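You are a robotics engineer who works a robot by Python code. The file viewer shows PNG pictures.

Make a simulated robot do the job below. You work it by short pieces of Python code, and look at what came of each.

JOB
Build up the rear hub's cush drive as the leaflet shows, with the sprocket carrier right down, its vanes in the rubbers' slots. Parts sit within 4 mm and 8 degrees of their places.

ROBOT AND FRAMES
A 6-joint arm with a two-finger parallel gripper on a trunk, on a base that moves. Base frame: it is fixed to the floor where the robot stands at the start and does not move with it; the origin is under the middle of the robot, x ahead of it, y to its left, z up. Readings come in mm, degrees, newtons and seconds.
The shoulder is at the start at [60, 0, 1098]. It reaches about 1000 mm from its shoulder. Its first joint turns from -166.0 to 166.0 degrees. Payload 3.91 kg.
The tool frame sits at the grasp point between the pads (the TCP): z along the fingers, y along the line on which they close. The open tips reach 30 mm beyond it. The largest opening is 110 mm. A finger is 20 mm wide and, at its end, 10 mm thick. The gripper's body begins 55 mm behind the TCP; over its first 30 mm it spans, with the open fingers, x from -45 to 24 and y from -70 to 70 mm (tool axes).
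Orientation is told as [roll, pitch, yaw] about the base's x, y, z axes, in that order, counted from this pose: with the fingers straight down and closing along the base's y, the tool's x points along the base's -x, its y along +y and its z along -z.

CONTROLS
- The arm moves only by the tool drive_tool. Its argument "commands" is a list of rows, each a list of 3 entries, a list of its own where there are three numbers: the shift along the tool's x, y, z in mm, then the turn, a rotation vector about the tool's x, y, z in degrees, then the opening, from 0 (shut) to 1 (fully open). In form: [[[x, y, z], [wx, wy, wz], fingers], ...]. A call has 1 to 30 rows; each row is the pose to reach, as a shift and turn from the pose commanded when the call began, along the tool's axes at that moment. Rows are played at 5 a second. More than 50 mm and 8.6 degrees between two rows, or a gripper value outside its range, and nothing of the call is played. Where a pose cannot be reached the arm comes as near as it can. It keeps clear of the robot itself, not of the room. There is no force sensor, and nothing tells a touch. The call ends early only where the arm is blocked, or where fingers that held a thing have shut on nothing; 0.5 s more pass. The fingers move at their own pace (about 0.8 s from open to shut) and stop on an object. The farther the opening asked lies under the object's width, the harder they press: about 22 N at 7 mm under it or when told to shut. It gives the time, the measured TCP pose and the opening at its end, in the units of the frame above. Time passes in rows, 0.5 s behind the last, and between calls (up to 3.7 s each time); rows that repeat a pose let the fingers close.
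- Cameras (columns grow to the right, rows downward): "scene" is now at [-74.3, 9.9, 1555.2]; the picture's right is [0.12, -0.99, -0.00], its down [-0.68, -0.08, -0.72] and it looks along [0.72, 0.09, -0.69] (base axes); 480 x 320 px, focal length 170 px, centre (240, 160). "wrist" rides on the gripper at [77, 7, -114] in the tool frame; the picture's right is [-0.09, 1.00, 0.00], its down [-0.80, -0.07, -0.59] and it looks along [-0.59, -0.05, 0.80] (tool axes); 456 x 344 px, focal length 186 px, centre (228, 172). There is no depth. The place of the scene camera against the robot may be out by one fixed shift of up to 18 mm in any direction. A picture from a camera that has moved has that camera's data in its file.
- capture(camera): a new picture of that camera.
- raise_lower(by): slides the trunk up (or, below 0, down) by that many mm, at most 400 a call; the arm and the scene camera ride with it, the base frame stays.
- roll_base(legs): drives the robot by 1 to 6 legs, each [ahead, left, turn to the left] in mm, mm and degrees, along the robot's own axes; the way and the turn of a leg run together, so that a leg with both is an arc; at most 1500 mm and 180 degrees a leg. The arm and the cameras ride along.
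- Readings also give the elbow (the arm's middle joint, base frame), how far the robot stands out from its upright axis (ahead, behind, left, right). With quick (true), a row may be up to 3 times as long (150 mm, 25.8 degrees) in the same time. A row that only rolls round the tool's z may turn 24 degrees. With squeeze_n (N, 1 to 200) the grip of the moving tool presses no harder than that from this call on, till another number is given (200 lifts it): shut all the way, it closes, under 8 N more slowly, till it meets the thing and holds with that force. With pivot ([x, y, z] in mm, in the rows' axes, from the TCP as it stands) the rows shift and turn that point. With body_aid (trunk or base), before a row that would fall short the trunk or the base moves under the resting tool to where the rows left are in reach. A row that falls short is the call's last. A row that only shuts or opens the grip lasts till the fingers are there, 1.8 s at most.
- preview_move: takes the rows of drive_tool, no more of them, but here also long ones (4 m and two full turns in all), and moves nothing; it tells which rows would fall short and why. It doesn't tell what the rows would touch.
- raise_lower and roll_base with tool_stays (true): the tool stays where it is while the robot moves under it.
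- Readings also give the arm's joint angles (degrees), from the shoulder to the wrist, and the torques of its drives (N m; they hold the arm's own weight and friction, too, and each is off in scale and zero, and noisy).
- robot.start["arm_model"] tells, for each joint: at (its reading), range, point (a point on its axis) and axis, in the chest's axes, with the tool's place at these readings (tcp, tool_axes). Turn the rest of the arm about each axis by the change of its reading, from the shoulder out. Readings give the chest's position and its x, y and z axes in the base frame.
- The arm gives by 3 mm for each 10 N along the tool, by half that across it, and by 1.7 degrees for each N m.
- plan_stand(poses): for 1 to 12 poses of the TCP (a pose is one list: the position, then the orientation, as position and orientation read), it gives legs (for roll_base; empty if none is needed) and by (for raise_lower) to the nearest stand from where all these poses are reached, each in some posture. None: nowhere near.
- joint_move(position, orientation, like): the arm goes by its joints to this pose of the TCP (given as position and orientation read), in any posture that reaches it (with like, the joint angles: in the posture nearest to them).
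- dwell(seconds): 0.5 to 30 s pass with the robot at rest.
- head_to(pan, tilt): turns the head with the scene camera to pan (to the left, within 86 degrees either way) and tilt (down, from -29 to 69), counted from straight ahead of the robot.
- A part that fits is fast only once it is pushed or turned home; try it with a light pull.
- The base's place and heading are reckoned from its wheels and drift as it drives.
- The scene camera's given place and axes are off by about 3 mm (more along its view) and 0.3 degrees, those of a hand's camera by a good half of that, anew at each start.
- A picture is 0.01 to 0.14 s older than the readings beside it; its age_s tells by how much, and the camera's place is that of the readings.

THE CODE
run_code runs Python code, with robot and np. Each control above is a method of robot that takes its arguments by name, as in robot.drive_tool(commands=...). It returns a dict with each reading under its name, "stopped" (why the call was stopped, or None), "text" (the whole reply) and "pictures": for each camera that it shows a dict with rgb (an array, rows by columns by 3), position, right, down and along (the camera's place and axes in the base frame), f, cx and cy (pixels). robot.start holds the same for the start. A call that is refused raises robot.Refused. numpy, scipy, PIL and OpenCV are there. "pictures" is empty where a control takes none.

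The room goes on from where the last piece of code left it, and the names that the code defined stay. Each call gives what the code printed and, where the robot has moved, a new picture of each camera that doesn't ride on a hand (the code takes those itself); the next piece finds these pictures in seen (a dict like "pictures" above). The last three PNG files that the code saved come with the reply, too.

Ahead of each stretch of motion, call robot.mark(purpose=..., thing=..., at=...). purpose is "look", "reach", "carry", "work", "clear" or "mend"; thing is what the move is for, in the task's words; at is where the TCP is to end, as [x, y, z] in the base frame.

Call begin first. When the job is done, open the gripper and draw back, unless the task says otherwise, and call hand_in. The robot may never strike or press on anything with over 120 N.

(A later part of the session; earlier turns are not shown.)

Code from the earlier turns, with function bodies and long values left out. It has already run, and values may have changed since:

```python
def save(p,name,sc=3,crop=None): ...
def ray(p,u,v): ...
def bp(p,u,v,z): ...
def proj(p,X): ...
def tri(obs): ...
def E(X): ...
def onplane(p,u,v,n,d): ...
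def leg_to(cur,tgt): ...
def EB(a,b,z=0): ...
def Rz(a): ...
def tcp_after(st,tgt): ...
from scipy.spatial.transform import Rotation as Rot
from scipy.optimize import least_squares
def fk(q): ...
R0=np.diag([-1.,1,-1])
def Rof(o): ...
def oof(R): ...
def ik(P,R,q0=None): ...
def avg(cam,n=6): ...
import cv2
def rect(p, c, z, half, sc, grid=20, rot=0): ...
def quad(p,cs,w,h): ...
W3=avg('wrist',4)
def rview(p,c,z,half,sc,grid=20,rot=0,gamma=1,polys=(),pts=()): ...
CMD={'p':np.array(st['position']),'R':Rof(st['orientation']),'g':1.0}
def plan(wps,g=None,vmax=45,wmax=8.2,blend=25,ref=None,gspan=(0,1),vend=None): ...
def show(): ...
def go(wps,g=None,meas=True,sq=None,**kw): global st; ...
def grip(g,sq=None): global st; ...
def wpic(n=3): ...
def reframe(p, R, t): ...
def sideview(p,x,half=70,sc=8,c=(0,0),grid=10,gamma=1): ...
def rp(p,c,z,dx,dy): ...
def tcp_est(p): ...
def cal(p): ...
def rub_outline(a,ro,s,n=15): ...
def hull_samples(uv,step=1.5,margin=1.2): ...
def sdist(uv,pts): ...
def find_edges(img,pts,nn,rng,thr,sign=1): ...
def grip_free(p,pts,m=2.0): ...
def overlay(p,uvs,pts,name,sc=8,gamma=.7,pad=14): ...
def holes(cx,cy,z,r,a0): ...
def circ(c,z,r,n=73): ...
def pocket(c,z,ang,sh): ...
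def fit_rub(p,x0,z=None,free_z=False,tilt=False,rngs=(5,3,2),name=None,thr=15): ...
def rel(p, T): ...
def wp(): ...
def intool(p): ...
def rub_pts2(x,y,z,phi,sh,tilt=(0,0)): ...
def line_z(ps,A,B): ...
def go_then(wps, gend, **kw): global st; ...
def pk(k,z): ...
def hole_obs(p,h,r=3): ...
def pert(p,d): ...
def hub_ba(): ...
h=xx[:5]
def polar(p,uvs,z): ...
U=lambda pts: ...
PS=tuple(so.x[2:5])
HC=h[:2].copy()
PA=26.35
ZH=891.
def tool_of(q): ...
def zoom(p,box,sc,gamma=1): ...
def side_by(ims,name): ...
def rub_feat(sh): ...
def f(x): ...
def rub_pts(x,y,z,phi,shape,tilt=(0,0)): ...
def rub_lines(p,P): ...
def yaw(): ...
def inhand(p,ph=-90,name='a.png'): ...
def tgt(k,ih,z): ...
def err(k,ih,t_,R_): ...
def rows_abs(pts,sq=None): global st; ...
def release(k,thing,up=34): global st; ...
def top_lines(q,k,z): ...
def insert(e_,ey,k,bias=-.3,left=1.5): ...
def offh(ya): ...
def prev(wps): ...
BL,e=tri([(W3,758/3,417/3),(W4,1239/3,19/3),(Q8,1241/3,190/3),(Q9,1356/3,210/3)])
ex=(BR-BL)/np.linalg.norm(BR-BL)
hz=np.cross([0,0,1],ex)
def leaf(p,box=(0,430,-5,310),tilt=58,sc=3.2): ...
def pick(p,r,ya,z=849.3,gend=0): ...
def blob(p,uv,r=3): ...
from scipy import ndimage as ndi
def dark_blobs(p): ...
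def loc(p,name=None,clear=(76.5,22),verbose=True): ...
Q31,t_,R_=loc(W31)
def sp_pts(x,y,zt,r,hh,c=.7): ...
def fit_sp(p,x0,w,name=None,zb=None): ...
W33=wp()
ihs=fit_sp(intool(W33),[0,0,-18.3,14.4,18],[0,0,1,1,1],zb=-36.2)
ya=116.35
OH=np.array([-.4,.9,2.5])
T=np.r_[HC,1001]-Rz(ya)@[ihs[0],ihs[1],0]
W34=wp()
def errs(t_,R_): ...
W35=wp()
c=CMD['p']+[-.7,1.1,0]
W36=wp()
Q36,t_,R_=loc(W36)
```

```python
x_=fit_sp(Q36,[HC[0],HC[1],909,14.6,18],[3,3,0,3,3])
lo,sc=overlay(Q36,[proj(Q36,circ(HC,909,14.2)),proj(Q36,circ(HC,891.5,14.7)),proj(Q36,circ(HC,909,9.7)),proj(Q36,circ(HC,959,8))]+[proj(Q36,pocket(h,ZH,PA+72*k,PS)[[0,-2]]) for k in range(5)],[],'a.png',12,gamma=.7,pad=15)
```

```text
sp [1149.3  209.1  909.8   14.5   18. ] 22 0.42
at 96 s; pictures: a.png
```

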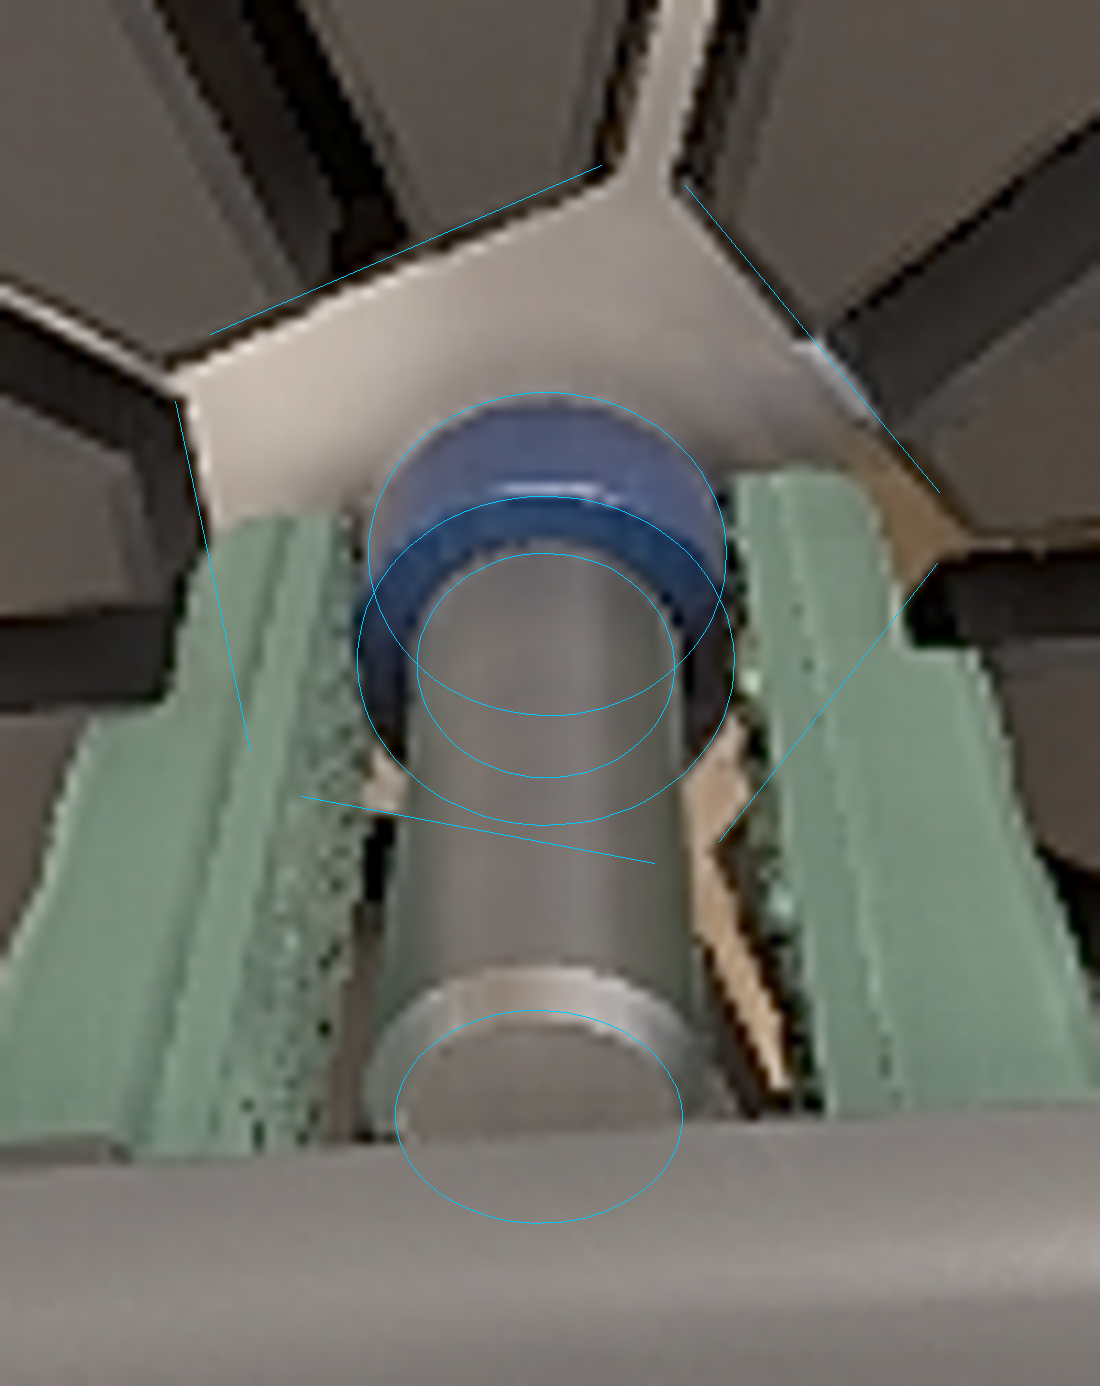

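```python
robot.mark(purpose='clear',thing='blue spacer',at=[HC[0],HC[1],1003])
c=CMD['p'].copy()
rows_abs([(c,ya,.31)]+[(c+[0,0,d],ya,.31) for d in (10,34,62,77)])
W37=wp();Q37,t_,R_=loc(W37)
x_=fit_sp(Q37,[HC[0],HC[1],909,14.6,18],[3,3,0,3,3]);save(W37,'w.png',2.5)
b31=[(276,409),(151,339),(82,392),(165,479),(269,485)]
b3=[(50.7,-2.5),(12.5,55),None,(-58,-31.5),(7.5,-55.5)]
W3o=dict(W3);W3o['position']=W3['position0']
def b3uv(d): return proj(W3o,[1090+d[0],-85+d[1],845])
print([bp(Q31,u/2.5,v/2.5,850) for u,v in b31])
for a_,b_ in (((276,409),(12.5,55)),((82,392),(-58,-31.5)),((165,479),(7.5,-55.5)),((269,485),(50.7,-2.5)),((171,439),(-11,-11))):
    print(*tri([(Q31,a_[0]/2.5,a_[1]/2.5),(W3,*b3uv(b_))]))
rview(Q31,[1083,-82],838,115,5,gamma=.7).save('a.png')
```

```text
t 98.2 p [1149.7, 209.0, 1004.5] o [-0.1, 0.0, 116.1] w 34.4 q [33.8, 30.4, 0.0, 103.0, -0.1, 46.5, 53.4] tq [0.64, -11.07, -0.73, -5.08, -0.87, -0.04, -0.22] stop None
est-cmd [-0.6  0.9  2.3] [-0.1  0.  -0.2]
loc 8 holes [-0.58, -0.3, 1.35, 0.02, 0.03, -0.09] res 2.2 tcp [1148.6  208.4 1005.8] [ -0.1   0.  116.2] off [-1.4  0.5  3.6]
sp [1149.4  209.1  911.9   14.7   18. ] 42 0.4
[array([1097.9,  -20.9,  850. ]), array([1033.1,  -38.4,  850. ]), array([1029.7, -104.6,  850. ]), array([1093.4, -130.4,  850. ]), array([1134.3,  -77.3,  850. ])]
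[1100.8  -39.9  831. ] [array([0., 0.]), array([ 0., -0.])]
[1027.7 -129.   831.7] [array([0.7, 0.1]), array([-0. ,  0.3])]
[1095.9 -150.   836.1] [array([0.7, 0. ]), array([0. , 0.3])]
[1139.9  -98.3  832.7] [array([ 0.4, -0. ]), array([0.1, 0.2])]
[1078.4  -97.8  846.2] [array([1.6, 0.1]), array([0.1, 0.8])]
at 98 s; pictures: scene, w.png, a.png
```

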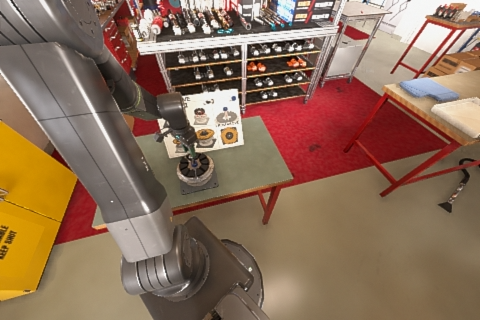

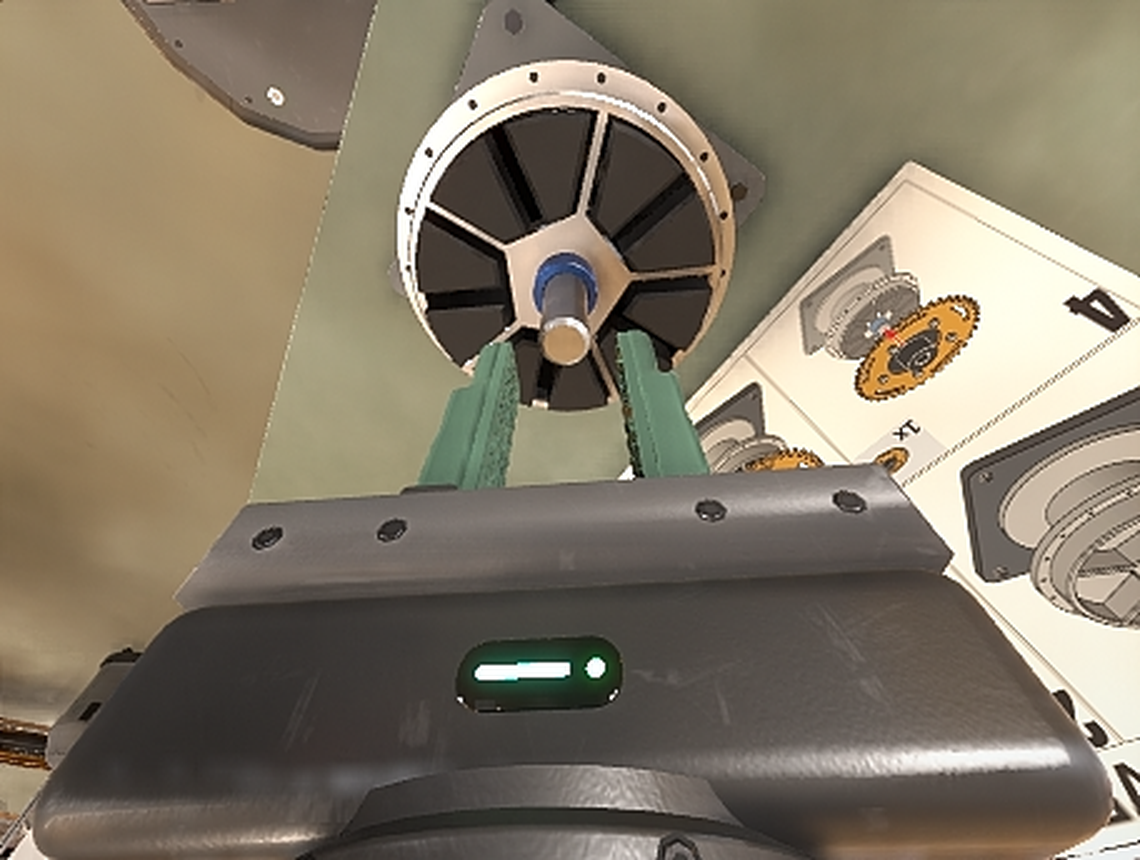

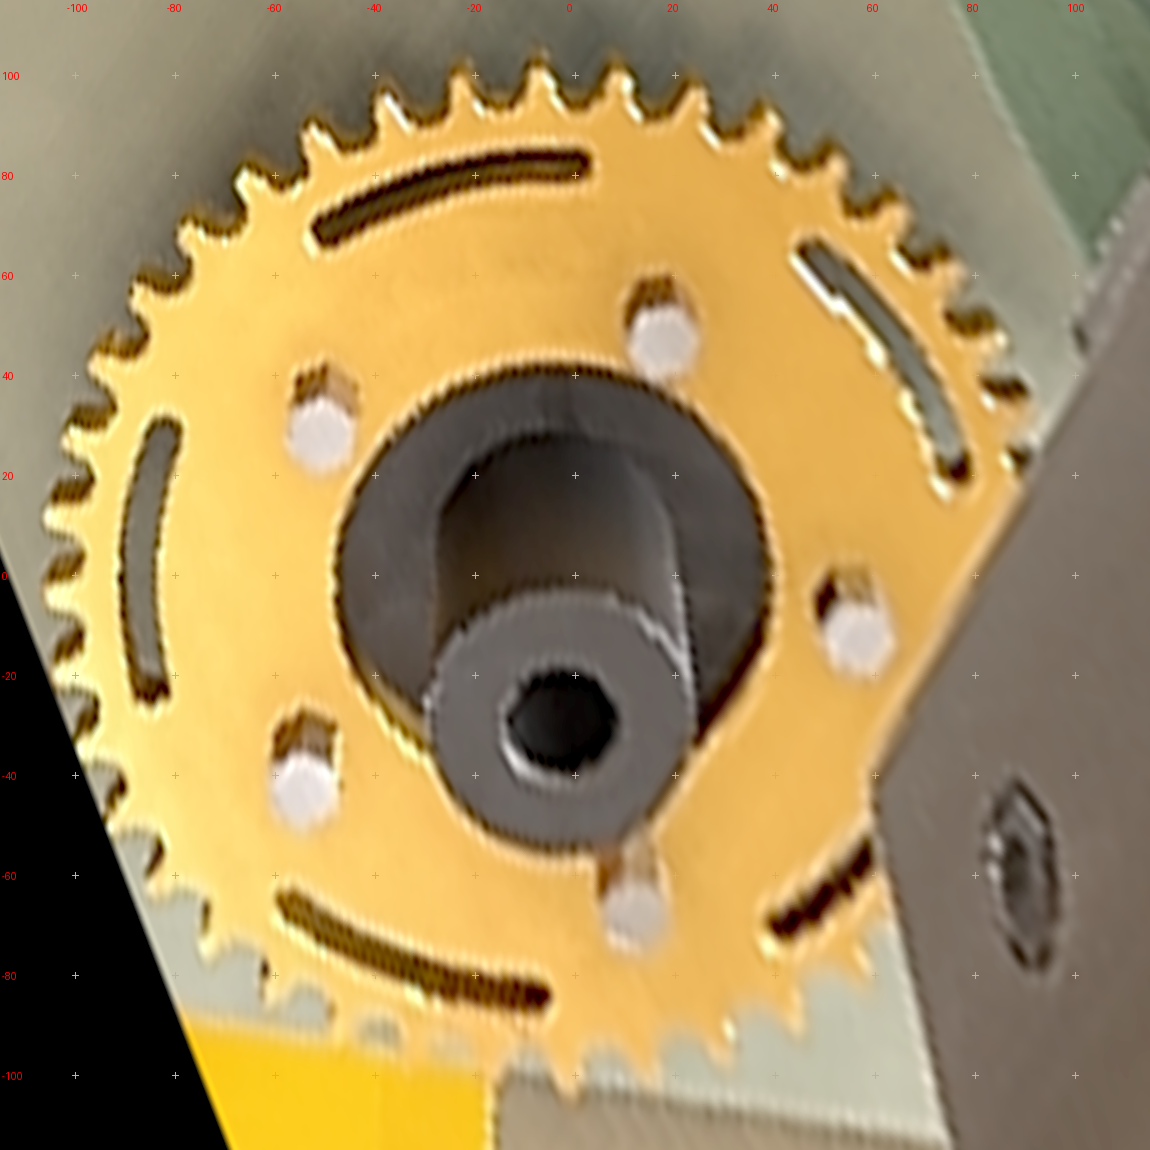

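```python
CC=np.array([1079.,-86])
robot.mark(purpose='reach',thing='sprocket carrier',at=[CC[0],CC[1],868])
go([([1118,70,995],104),([1084,-65,960],89),([CC[0],CC[1],918],87)],g=.63,gspan=(.1,1),meas=False)
W38=wp();save(W38,'w.png',3);rview(W38,CC,835,115,5.5,gamma=.7).save('a.png')
```

```text
10 rows t 101.3 p [1081.9, -84.7, 917.9] o [0.2, -0.1, 87.0] w 69.5 q [-3.5, 46.3, 0.0, 93.2, -0.1, 40.3, 119.9] tq [0.35, -13.62, -0.91, -4.5, -0.74, -0.2, -0.28] stop None
['head pan, tilt: [-48.0, 52.0]']
est-cmd [ 1.9  1.  -0. ] [ 0.2 -0.1  0. ]
at 101 s; pictures: scene, w.png, a.png
```

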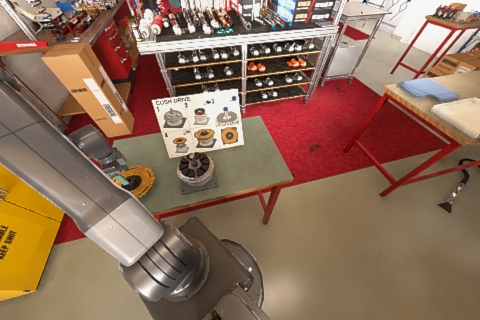

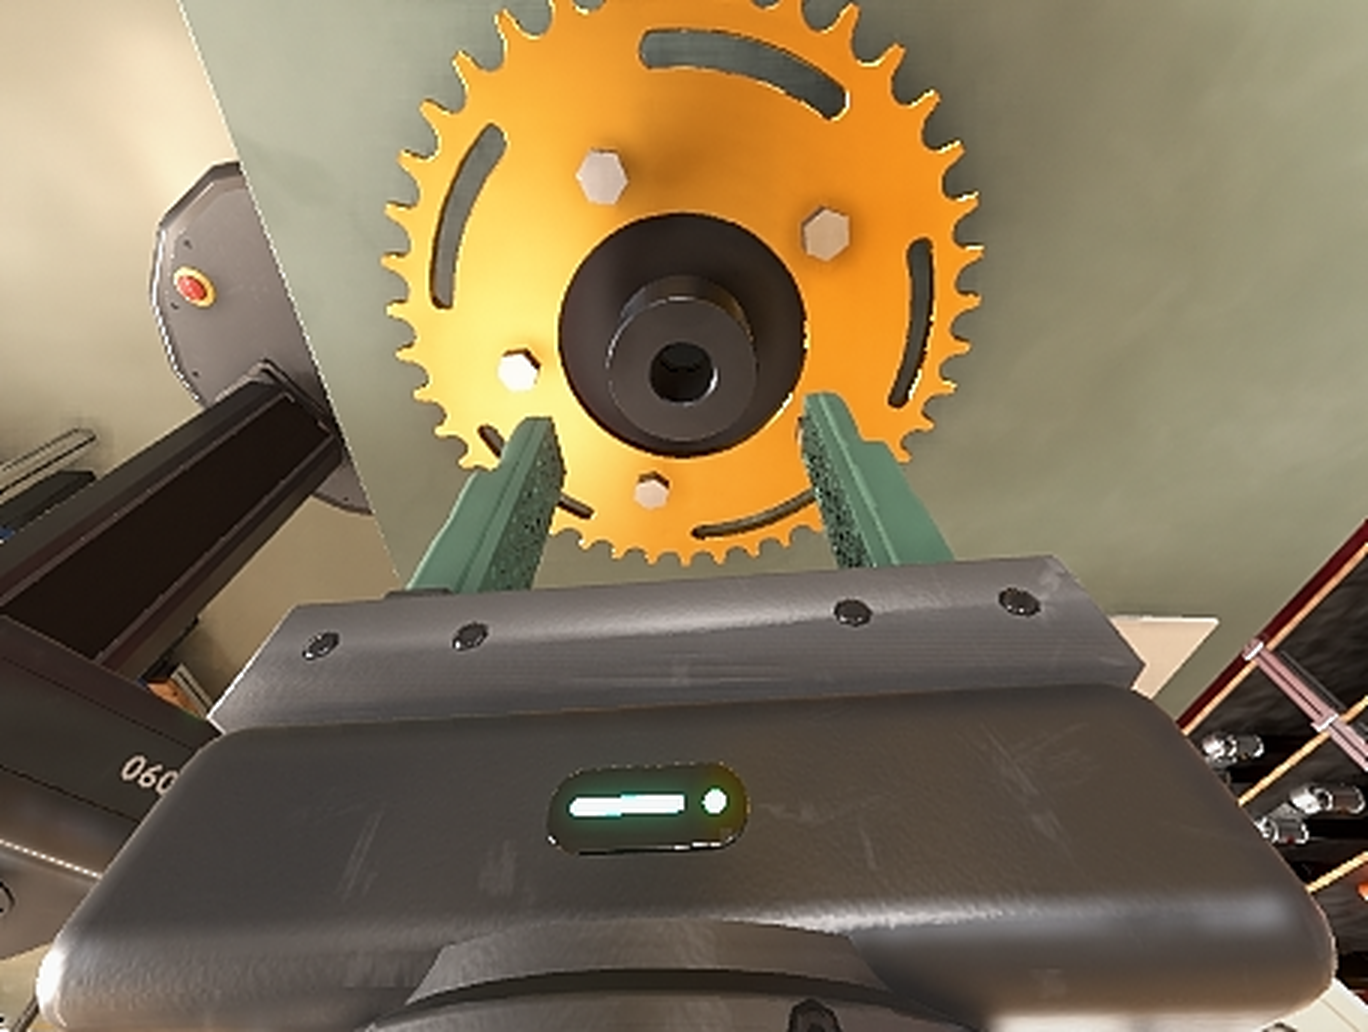

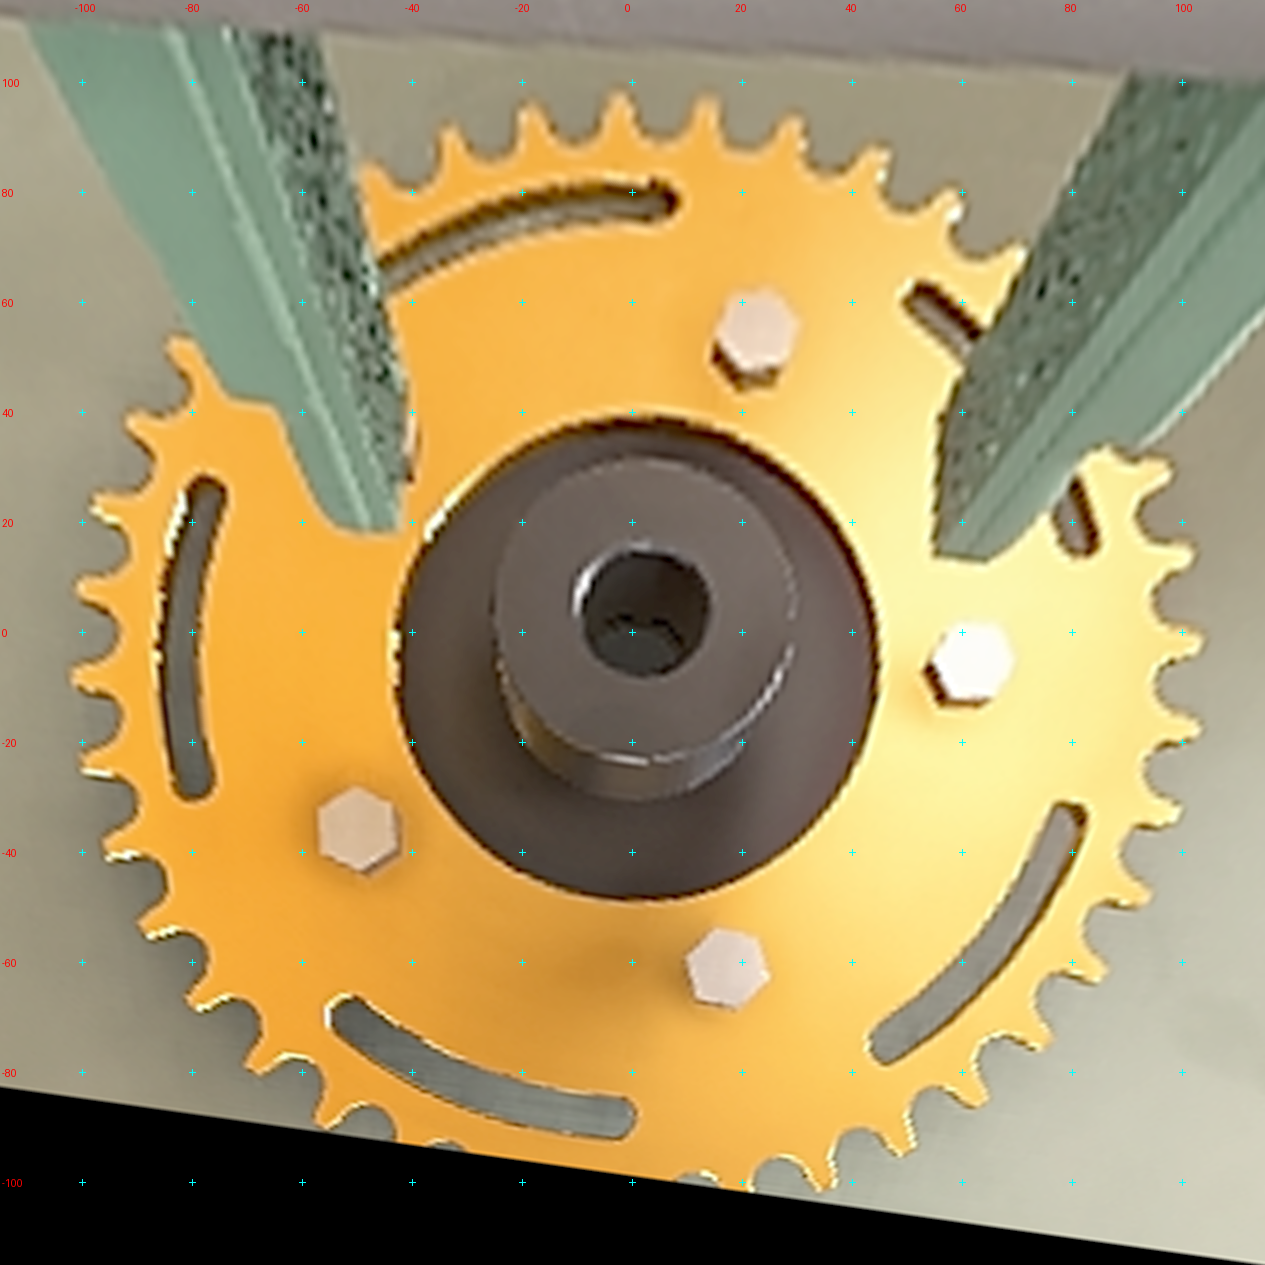

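```python
def r38(x,y): return rp(W38,CC,835,(x-632.5)/5.5,(632.5-y)/5.5)
def r31(x,y): return rp(Q31,(1083,-82),838,(x-575)/5,(575-y)/5)
BT=[]
for n,a_,b_ in (('b0',(973,660),(858,638)),('b1',(758,328),(663,343)),('b3',(358,827),(304,790)),('b4',(727,968),(633,913)),('boss',(645,609),(560,724)),('ring',(637,657),(554,582)),('tooth',(619,92),(539,58))):
    X,e=tri([r38(*a_),r31(*b_)]);print(n,X,e);BT.append(X)
def bolts(x,y,z,r,a): t=np.radians(a+72*np.arange(5));return np.c_[x+r*np.cos(t),y+r*np.sin(t),np.full(5,z)]
so=least_squares(lambda x:(bolts(*x)[[0,1,3,4]]-BT[:4]).ravel(),[1080,-90,840,58,-3]);print(np.round(so.x,2).tolist(),so.fun)
CB=so.x
for z in (BT[4][2],): print('boss dia',np.linalg.norm(bp(*r38(494,609),z)-bp(*r38(798,609),z)),'bore',np.linalg.norm(bp(*r38(581,612),z-1)-bp(*r38(710,612),z-1)))
print('bore step',[ (z,bp(*r38(637,613),z)) for z in (835,830,825,820,815)])
print('boss foot',[ (z,bp(*r38(632,800),z)) for z in (833,830,827)])
```

```text
b0 [1139.2  -92.7  839.6] [array([ 0., -0.]), array([0., 0.])]
b1 [1100.7  -33.9  839.8] [array([ 0.3, -0.1]), array([0.2, 0.2])]
b3 [1029.6 -122.4  839.8] [array([ 0.5, -0.1]), array([0.4, 0.2])]
b4 [1095.  -147.4  839.6] [array([ 0.6, -0.1]), array([0.3, 0.2])]
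boss [1079.5  -89.8  854.6] [array([ 0.6, -0.1]), array([0.4, 0.3])]
ring [1079.5  -89.7  832.8] [array([ 0.4, -0.1]), array([0.2, 0.2])]
tooth [1076.4   15.9  830.9] [array([ 0.2, -0. ]), array([0.2, 0.2])]
[1079.49, -89.69, 839.68, 59.72, -2.85] [-0.1 -0.   0.1  0.  -0.  -0.1 -0.1  0.  -0.1  0.1  0.   0.1]
boss dia 49.7449744920679 bore 21.228454975986622
bore step [(835, array([1079.8,  -82.5,  835. ])), (830, array([1080.1,  -80.4,  830. ])), (825, array([1080.4,  -78.4,  825. ])), (820, array([1080.6,  -76.4,  820. ])), (815, array([1080.9,  -74.4,  815. ]))]
boss foot [(833, array([1079., -116.,  833.])), (830, array([1079.2, -115.3,  830. ])), (827, array([1079.3, -114.6,  827. ]))]
at 101 s; pictures: none, as the robot has not moved
```

```python
pick(W38,CB,87,z=865.)
W39=wp();save(W39,'w.png',3)
def bolt_px(p,X):
    # centre of a bolt head's top: grey on gold
    im=rect(p,X,X[2],12,6).astype(float);m=(im[...,2]/np.maximum(im[...,0],1)>.62)&(im[...,0]>110)
    m=ndi.binary_opening(m,iterations=3);lab,n=ndi.label(m);k=lab[72,72]
    if k==0: return None
    m=lab==k;A=m.sum()/36
    if not 110<A<190: return None
    i,j=ndi.center_of_mass(m);return proj(p,[X[0]+(j+.5-72)/6,X[1]-(i+.5-72)/6,X[2]])
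def fit_car(p,x0,name=None,tilt=True,shape=None):
    # x: centre of the sprocket's top, bolt angle, tilt
    x=np.r_[x0,0,0.];im=p['rgb'].astype(float)
    def pose(x): return Rot.from_rotvec(np.radians([x[4],x[5],0])).as_matrix()@Rz(x[3]),x[:3]
    def local(x):
        R,t=pose(x);return reframe(p,R.T@np.c_[p['right'],p['down'],p['along']],R.T@(p['position']-t))
    for rng in (5,2,1.5):
        q=local(x);Bm=bolts(0,0,CS[0],CS[1],0)
        ob_=[(k,bolt_px(q,Bm[k])) for k in range(5) if grip_free(p,proj(q,circ(Bm[k],CS[0],8,12)),1).all()];ob_=[o for o in ob_ if o[1] is not None]
        C=proj(q,circ((0,0),0,CS[2],90));N=proj(q,circ((0,0),0,CS[2]+1,90))-C;N/=np.linalg.norm(N,axis=1)[:,None]
        e_,ok=find_edges(im[...,0],C,N,rng,25);ok&=grip_free(p,e_,2)&(sdist(proj(q,np.r_[circ((0,0),0,25),circ((0,0),22,25)]),C)>2.5);e_=e_[ok]
        def f(x):
            q=local(x);return np.r_[np.concatenate([(proj(q,Bm[k])-uv)*3 for k,uv in ob_]),[np.linalg.norm(bp(q,u,v,0)[:2])-CS[2] for u,v in e_],x[4:]*(.5 if tilt else 50)]
        so=least_squares(f,x,loss='soft_l1',f_scale=.4);x=so.x
    q=local(x);print('car',np.round(x,2).tolist(),len(ob_),len(e_),np.std(so.fun).round(2),'ring',np.mean([np.linalg.norm(bp(q,u,v,0)[:2]) for u,v in e_]).round(2))
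    if name: overlay(q,[proj(q,circ((0,0),0,CS[2])),proj(q,circ((0,0),21.8,24.5)),proj(q,circ((0,0),21,10.6))]+[proj(q,circ(b,CS[0],7.5,13)) for b in Bm],np.r_[e_,[o[1] for o in ob_]],name,6,gamma=.8)
    return x
CS=[6.9,59.72,44.6]
fit_car(W38,[CB[0],CB[1],832.8,CB[4]],tilt=False)
fit_car(W39,[CB[0],CB[1],832.8,CB[4]],tilt=False)
ihc=fit_car(intool(W39),[0,0,-32,CB[4]-87],'a.png')
```

```text
6 rows t 103.9 p [1078.3, -89.2, 863.8] o [0.1, -0.2, 87.1] w 48.8 q [-3.9, 53.2, 0.0, 92.6, -0.3, 34.2, 120.4] tq [-0.14, -15.38, -0.51, -3.17, -0.94, -0.13, -0.06] stop None
est-cmd [-0.1  1.7  0.2] [ 0.1 -0.2  0.1]
car [1079.87, -90.15, 832.99, -2.62, -0.0, -0.0] 3 90 0.4 ring 44.65
car [1078.61, -89.99, 833.69, -3.09, -0.0, -0.0] 2 56 0.24 ring 44.68
car [-0.67, 0.13, -29.84, -90.25, -0.25, 0.47] 2 56 0.22 ring 44.69
at 104 s; pictures: scene, w.png, a.png
```

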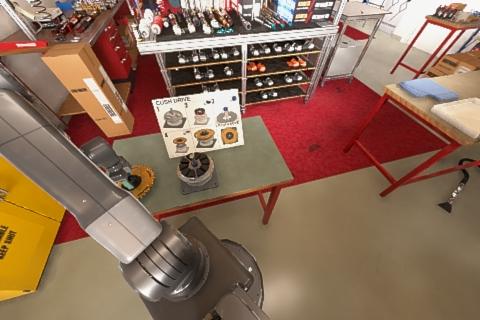

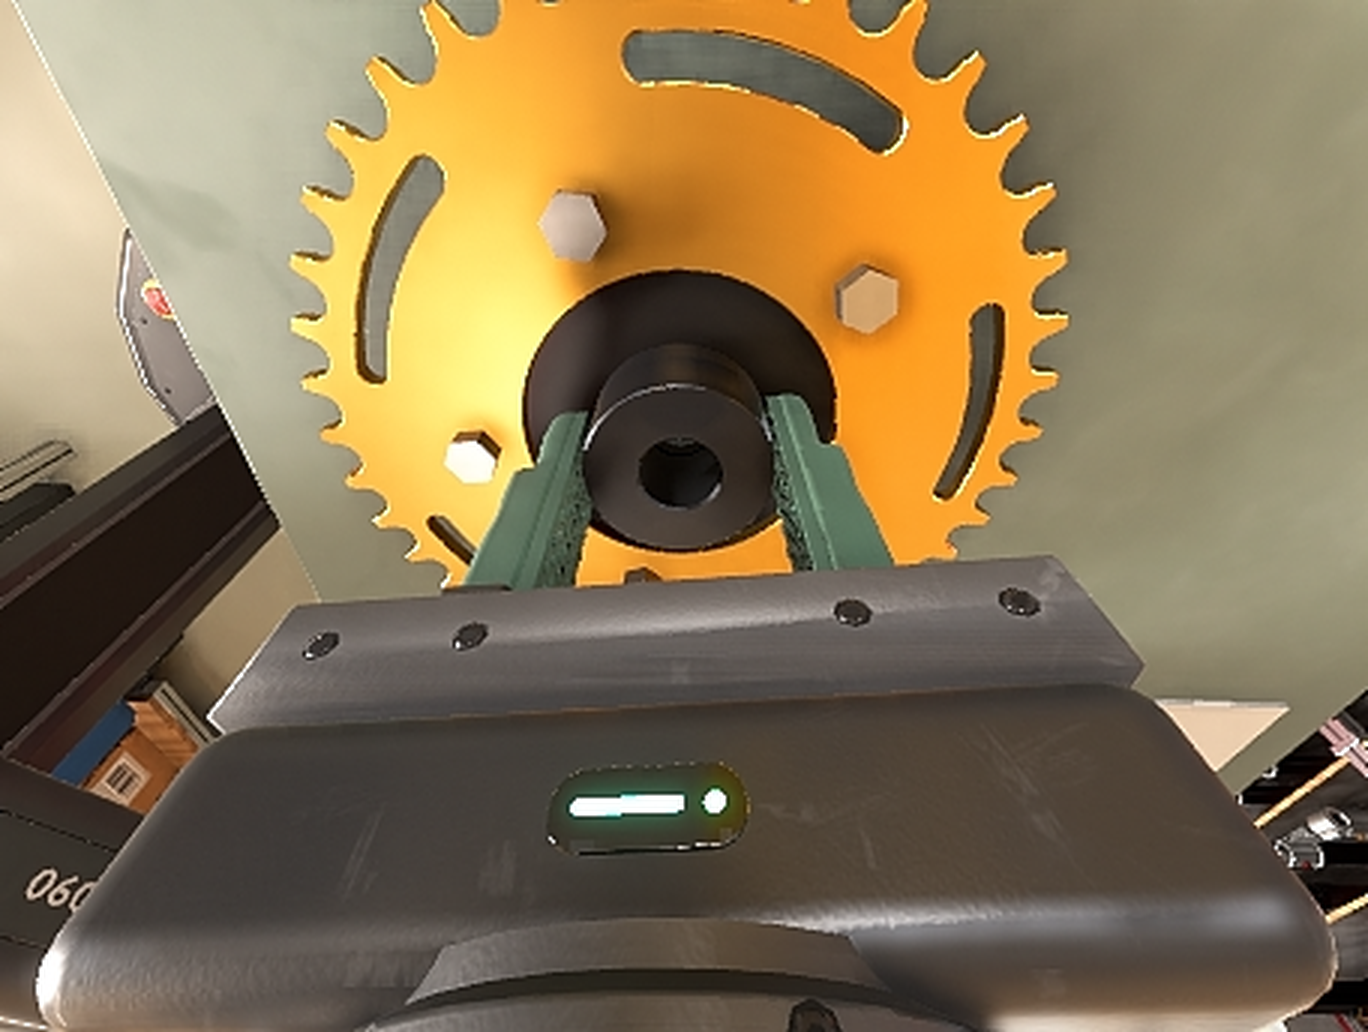

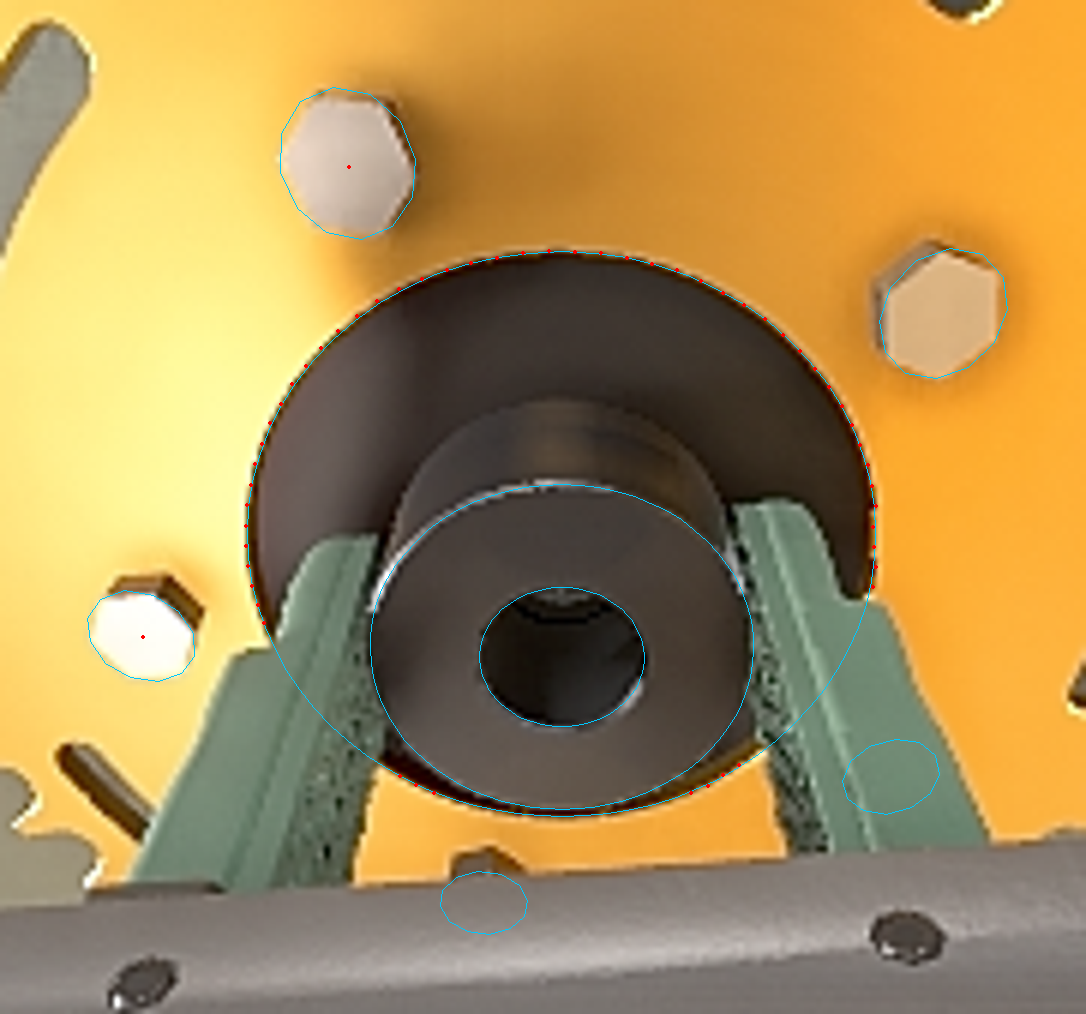

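```python
robot.mark(purpose='carry',thing="sprocket carrier onto the hub, vanes into the rubbers' slots",at=[HC[0],HC[1],953])
go([(CMD['p']+[0,0,30],87)],meas=False,vmax=18)
W40=wp();ihc=fit_car(intool(W40),ihc[:4],'a.png')
```

```text
4 rows t 105.0 p [1078.4, -90.5, 893.2] o [-0.1, -0.3, 87.1] w 48.8 q [-3.8, 49.7, 0.0, 92.6, -0.2, 37.8, 120.2] tq [0.33, -17.47, -1.13, -5.11, -1.12, -0.28, -0.25] stop None
['head pan, tilt: [-48.0, 52.0]']
est-cmd [-1.3  1.1 -0.4] [-0.1 -0.3  0.1]
car [-0.68, 0.14, -29.82, -90.5, -0.23, 0.48] 2 56 0.2 ring 44.69
at 105 s; pictures: scene, a.png
```

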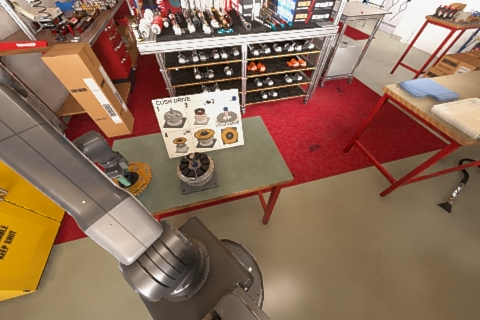

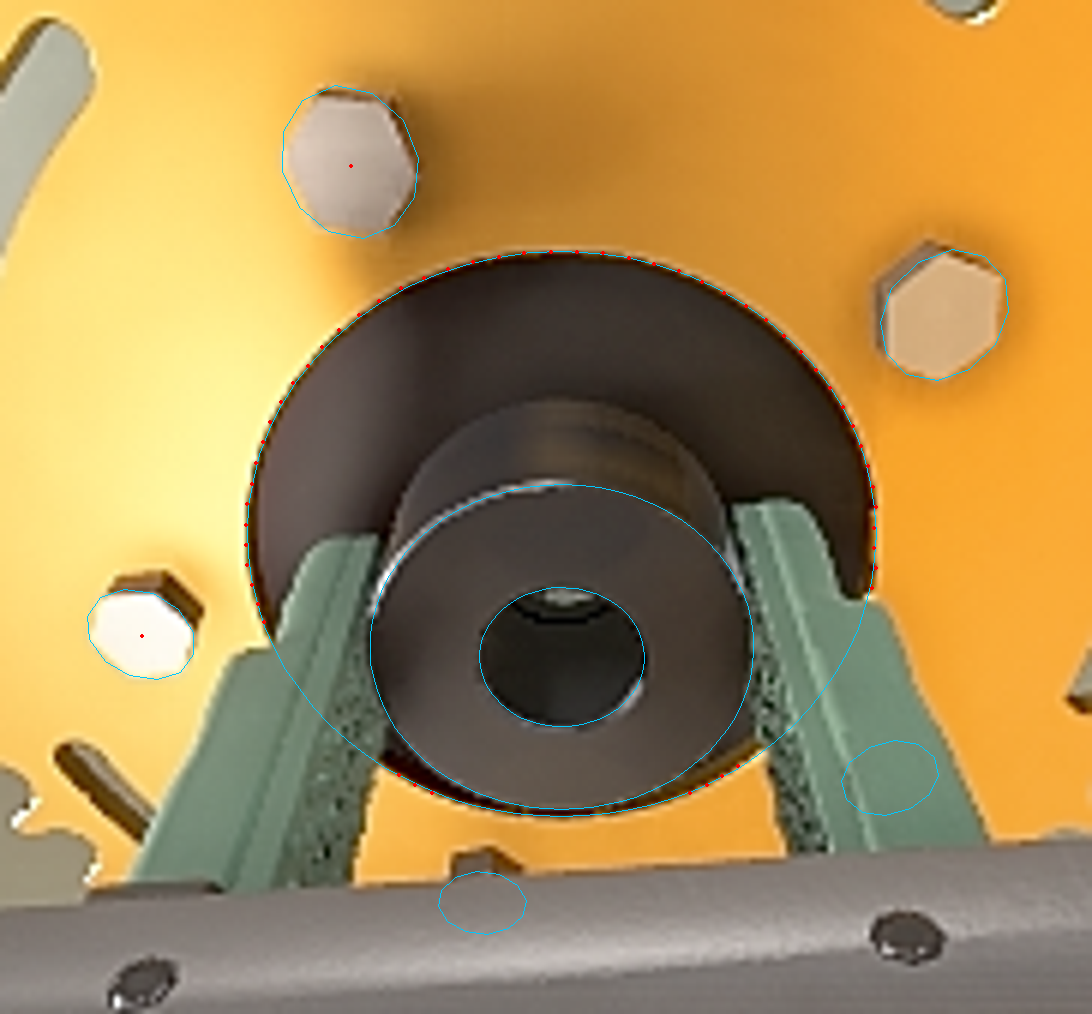

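```python
ya=PA-ihc[3]-.05;OC=np.array([-.5,.8,.5])
T=np.r_[HC,1013]-Rz(ya)@[ihc[0],ihc[1],0]
go([([1081,-82,965],89),([1110,45,1042],102),(T+[0,0,29]-OC,ya),(T-OC,ya)],meas=False,vmax=32,wmax=4,blend=14)
W41=wp();save(W41,'w.png',3);ihc=fit_car(intool(W41),ihc[:4])
Sx=robot.capture(camera='scene')['pictures']['scene'];save(Sx,'s.png',11,(150,110,250,205))
print(tcp_est(W41),T)
```

```text
15 rows t 108.9 p [1150.4, 211.3, 1012.0] o [0.1, -0.1, 116.7] w 48.3 q [34.2, 29.4, 0.0, 102.6, -0.2, 47.8, 52.6] tq [-0.35, -12.82, -0.74, -6.59, -1.44, -0.29, -0.12] stop None
['head pan, tilt: [-48.0, 52.0]']
est-cmd [-0.6  2.4  0.2] [ 0.1 -0.1 -0.1]
car [-0.95, 0.04, -30.15, -92.08, 0.28, 0.82] 2 54 0.3 ring 44.7
[1149.1  211.4 1012.7] [1149.2  209.8 1013. ]
at 109 s; pictures: scene, w.png, s.png
```

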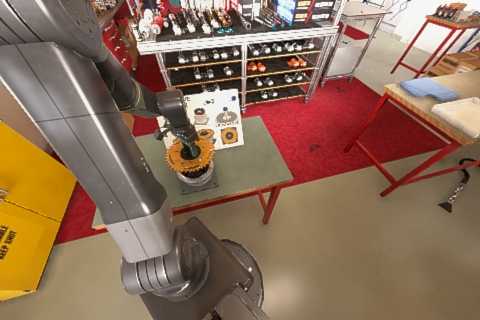

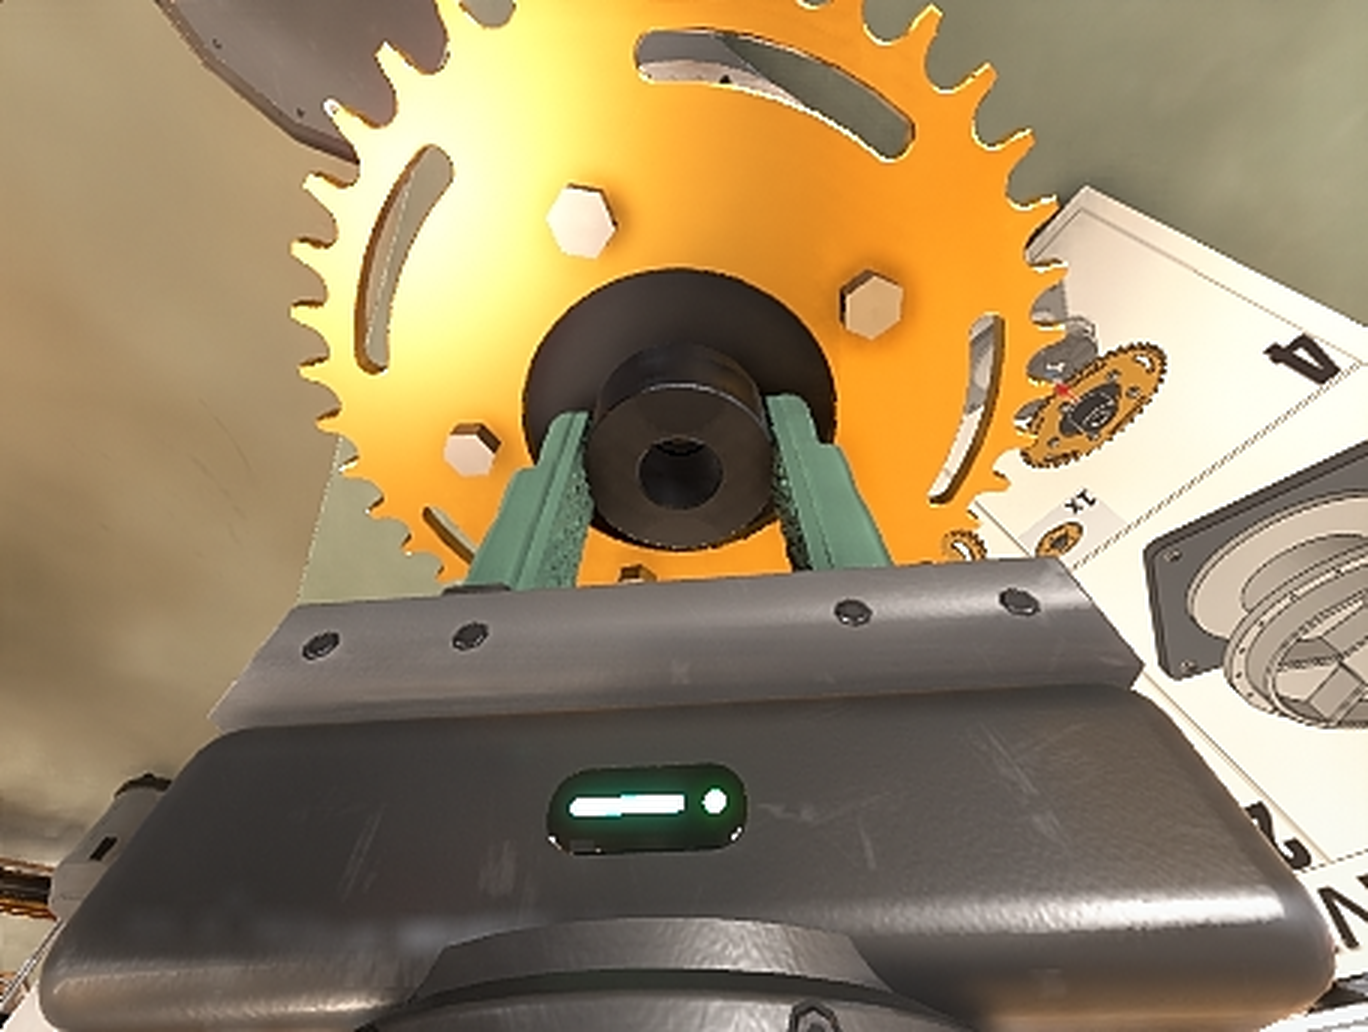

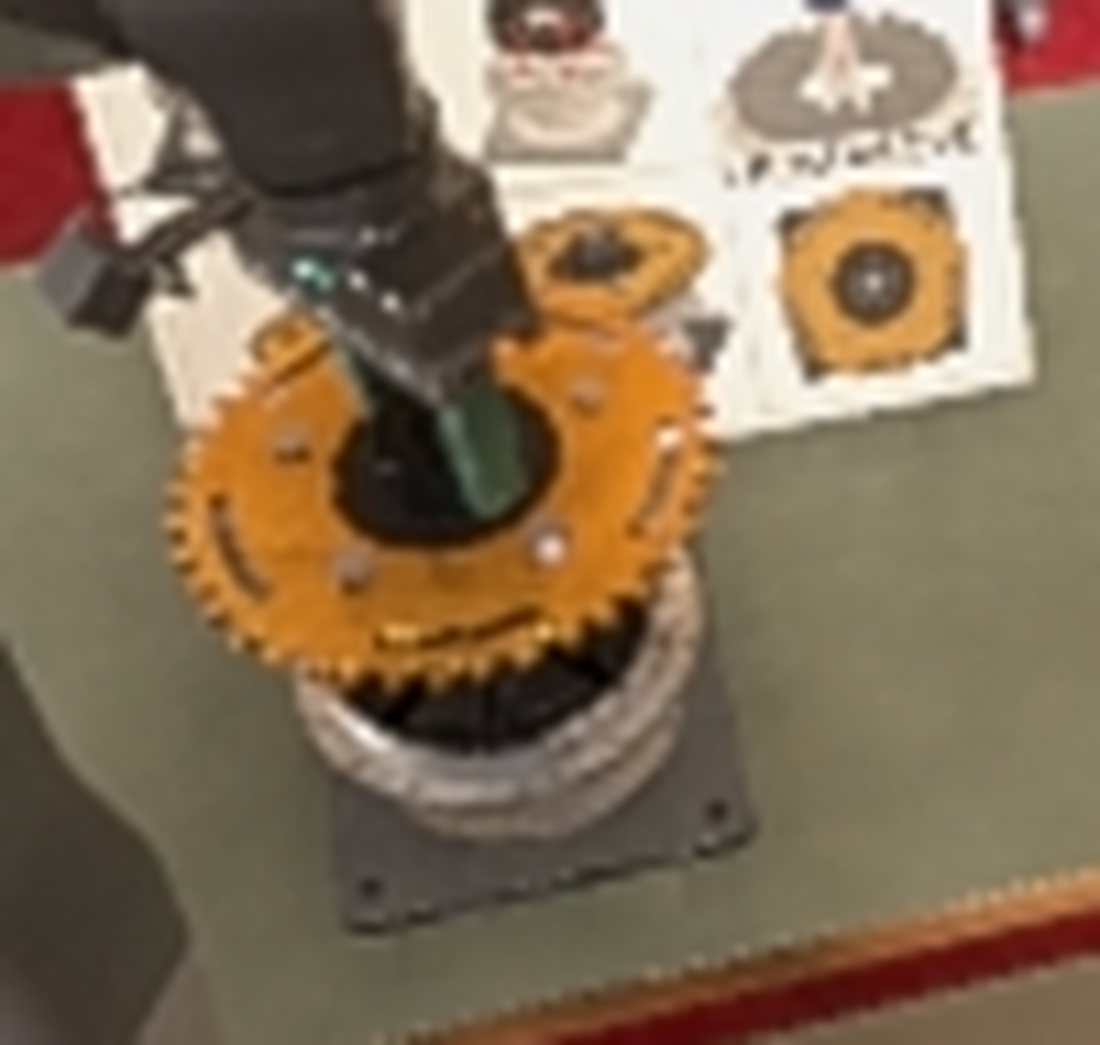

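```python
upv=hz*np.cos(np.radians(58))+np.array([0,0,1])*np.sin(np.radians(58))
def loc2(p,ref=Q37,hole=None):
    obs=[];q=p
    for it in range(2):
        obs=[]
        for (a_,b_) in [(6,6),(12,70),(14,125),(70,85),(100,160),(60,175),(30,170),(80,200),(50,137),(108,114),(120,140)]:
            A=np.array(leaf(ref,(a_-13,a_+13,b_-13,b_+13),sc=4).convert('L'));B=np.array(leaf(q,(a_-18,a_+18,b_-18,b_+18),sc=4).convert('L'))
            if A.min()==0 and (A==0).mean()>.1: continue
            M=cv2.matchTemplate(cv2.GaussianBlur(B,(0,0),3),cv2.GaussianBlur(A,(0,0),3),cv2.TM_CCOEFF_NORMED);i,j=np.unravel_index(M.argmax(),M.shape)
            if M.max()>.85: obs.append((BL+a_*ex+b_*upv,proj(q,BL+(a_+(j-20)/4)*ex+(b_-(i-20)/4)*upv)))
        if hole is not None:
            P_=proj(q,holes(*h));k=np.linalg.norm(P_-hole,axis=1).argmin();obs.append((holes(*h)[k],np.array(hole)))
        so=least_squares(lambda d:np.concatenate([(proj(pert(p,d),X)-uv)/.25 for X,uv in obs]+[d[:3]/.8,d[3:]/.12]),np.zeros(6),loss='soft_l1');q=pert(p,so.x)
    t_,R_=tool_of(q);print('loc2',len(obs),np.round(so.x,2).tolist(),np.std(so.fun).round(2),t_,oof(R_),'off',t_-p['cmd']);return q,t_,R_
Q41,t_,R_=loc2(W41)
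overlay(Q41,[proj(Q41,circ(X,X[2],2,12)) for X in holes(*h)[13:16]]+[proj(Q41,circ(HC,874,86.3)[50:63])],[],'a.png',11,gamma=.8)
def errc(t_,R_):
    R=R_@R0@Rot.from_rotvec(np.radians([ihc[4],ihc[5],0])).as_matrix()@Rz(ihc[3]);X=t_+R_@R0@ihc[:3]
    an=(np.degrees(np.arctan2(R[1,0],R[0,0]))-PA+36)%72-36
    print('sprocket top',X-np.r_[HC,0],'bore mouth',X+R@[0,0,-13]-np.r_[HC,0],'angle err',round(an,2),'tilt',np.degrees(R[:2,2]));return X+R@[0,0,-13]-np.r_[HC,0],an
e_,an=errc(t_,R_)
M=np.eye(3);side_by([rview(intool(p),(0,0),-30,110,3.2,gamma=.8) for p in (W39,W41)],'b.png')
```

```text
loc2 8 [-0.34, 0.72, 0.5, 0.01, 0.03, -0.02] 6.6 [1148.8  212.2 1013.3] [  0.1  -0.2 116.6] off [-0.9  3.2  0.8]
sprocket top [ -0.3   2.3 983.1] bore mouth [ -0.4   2.1 970.1] angle err -1.79 tilt [0.1 0.8]
at 109 s; pictures: a.png, b.png
```

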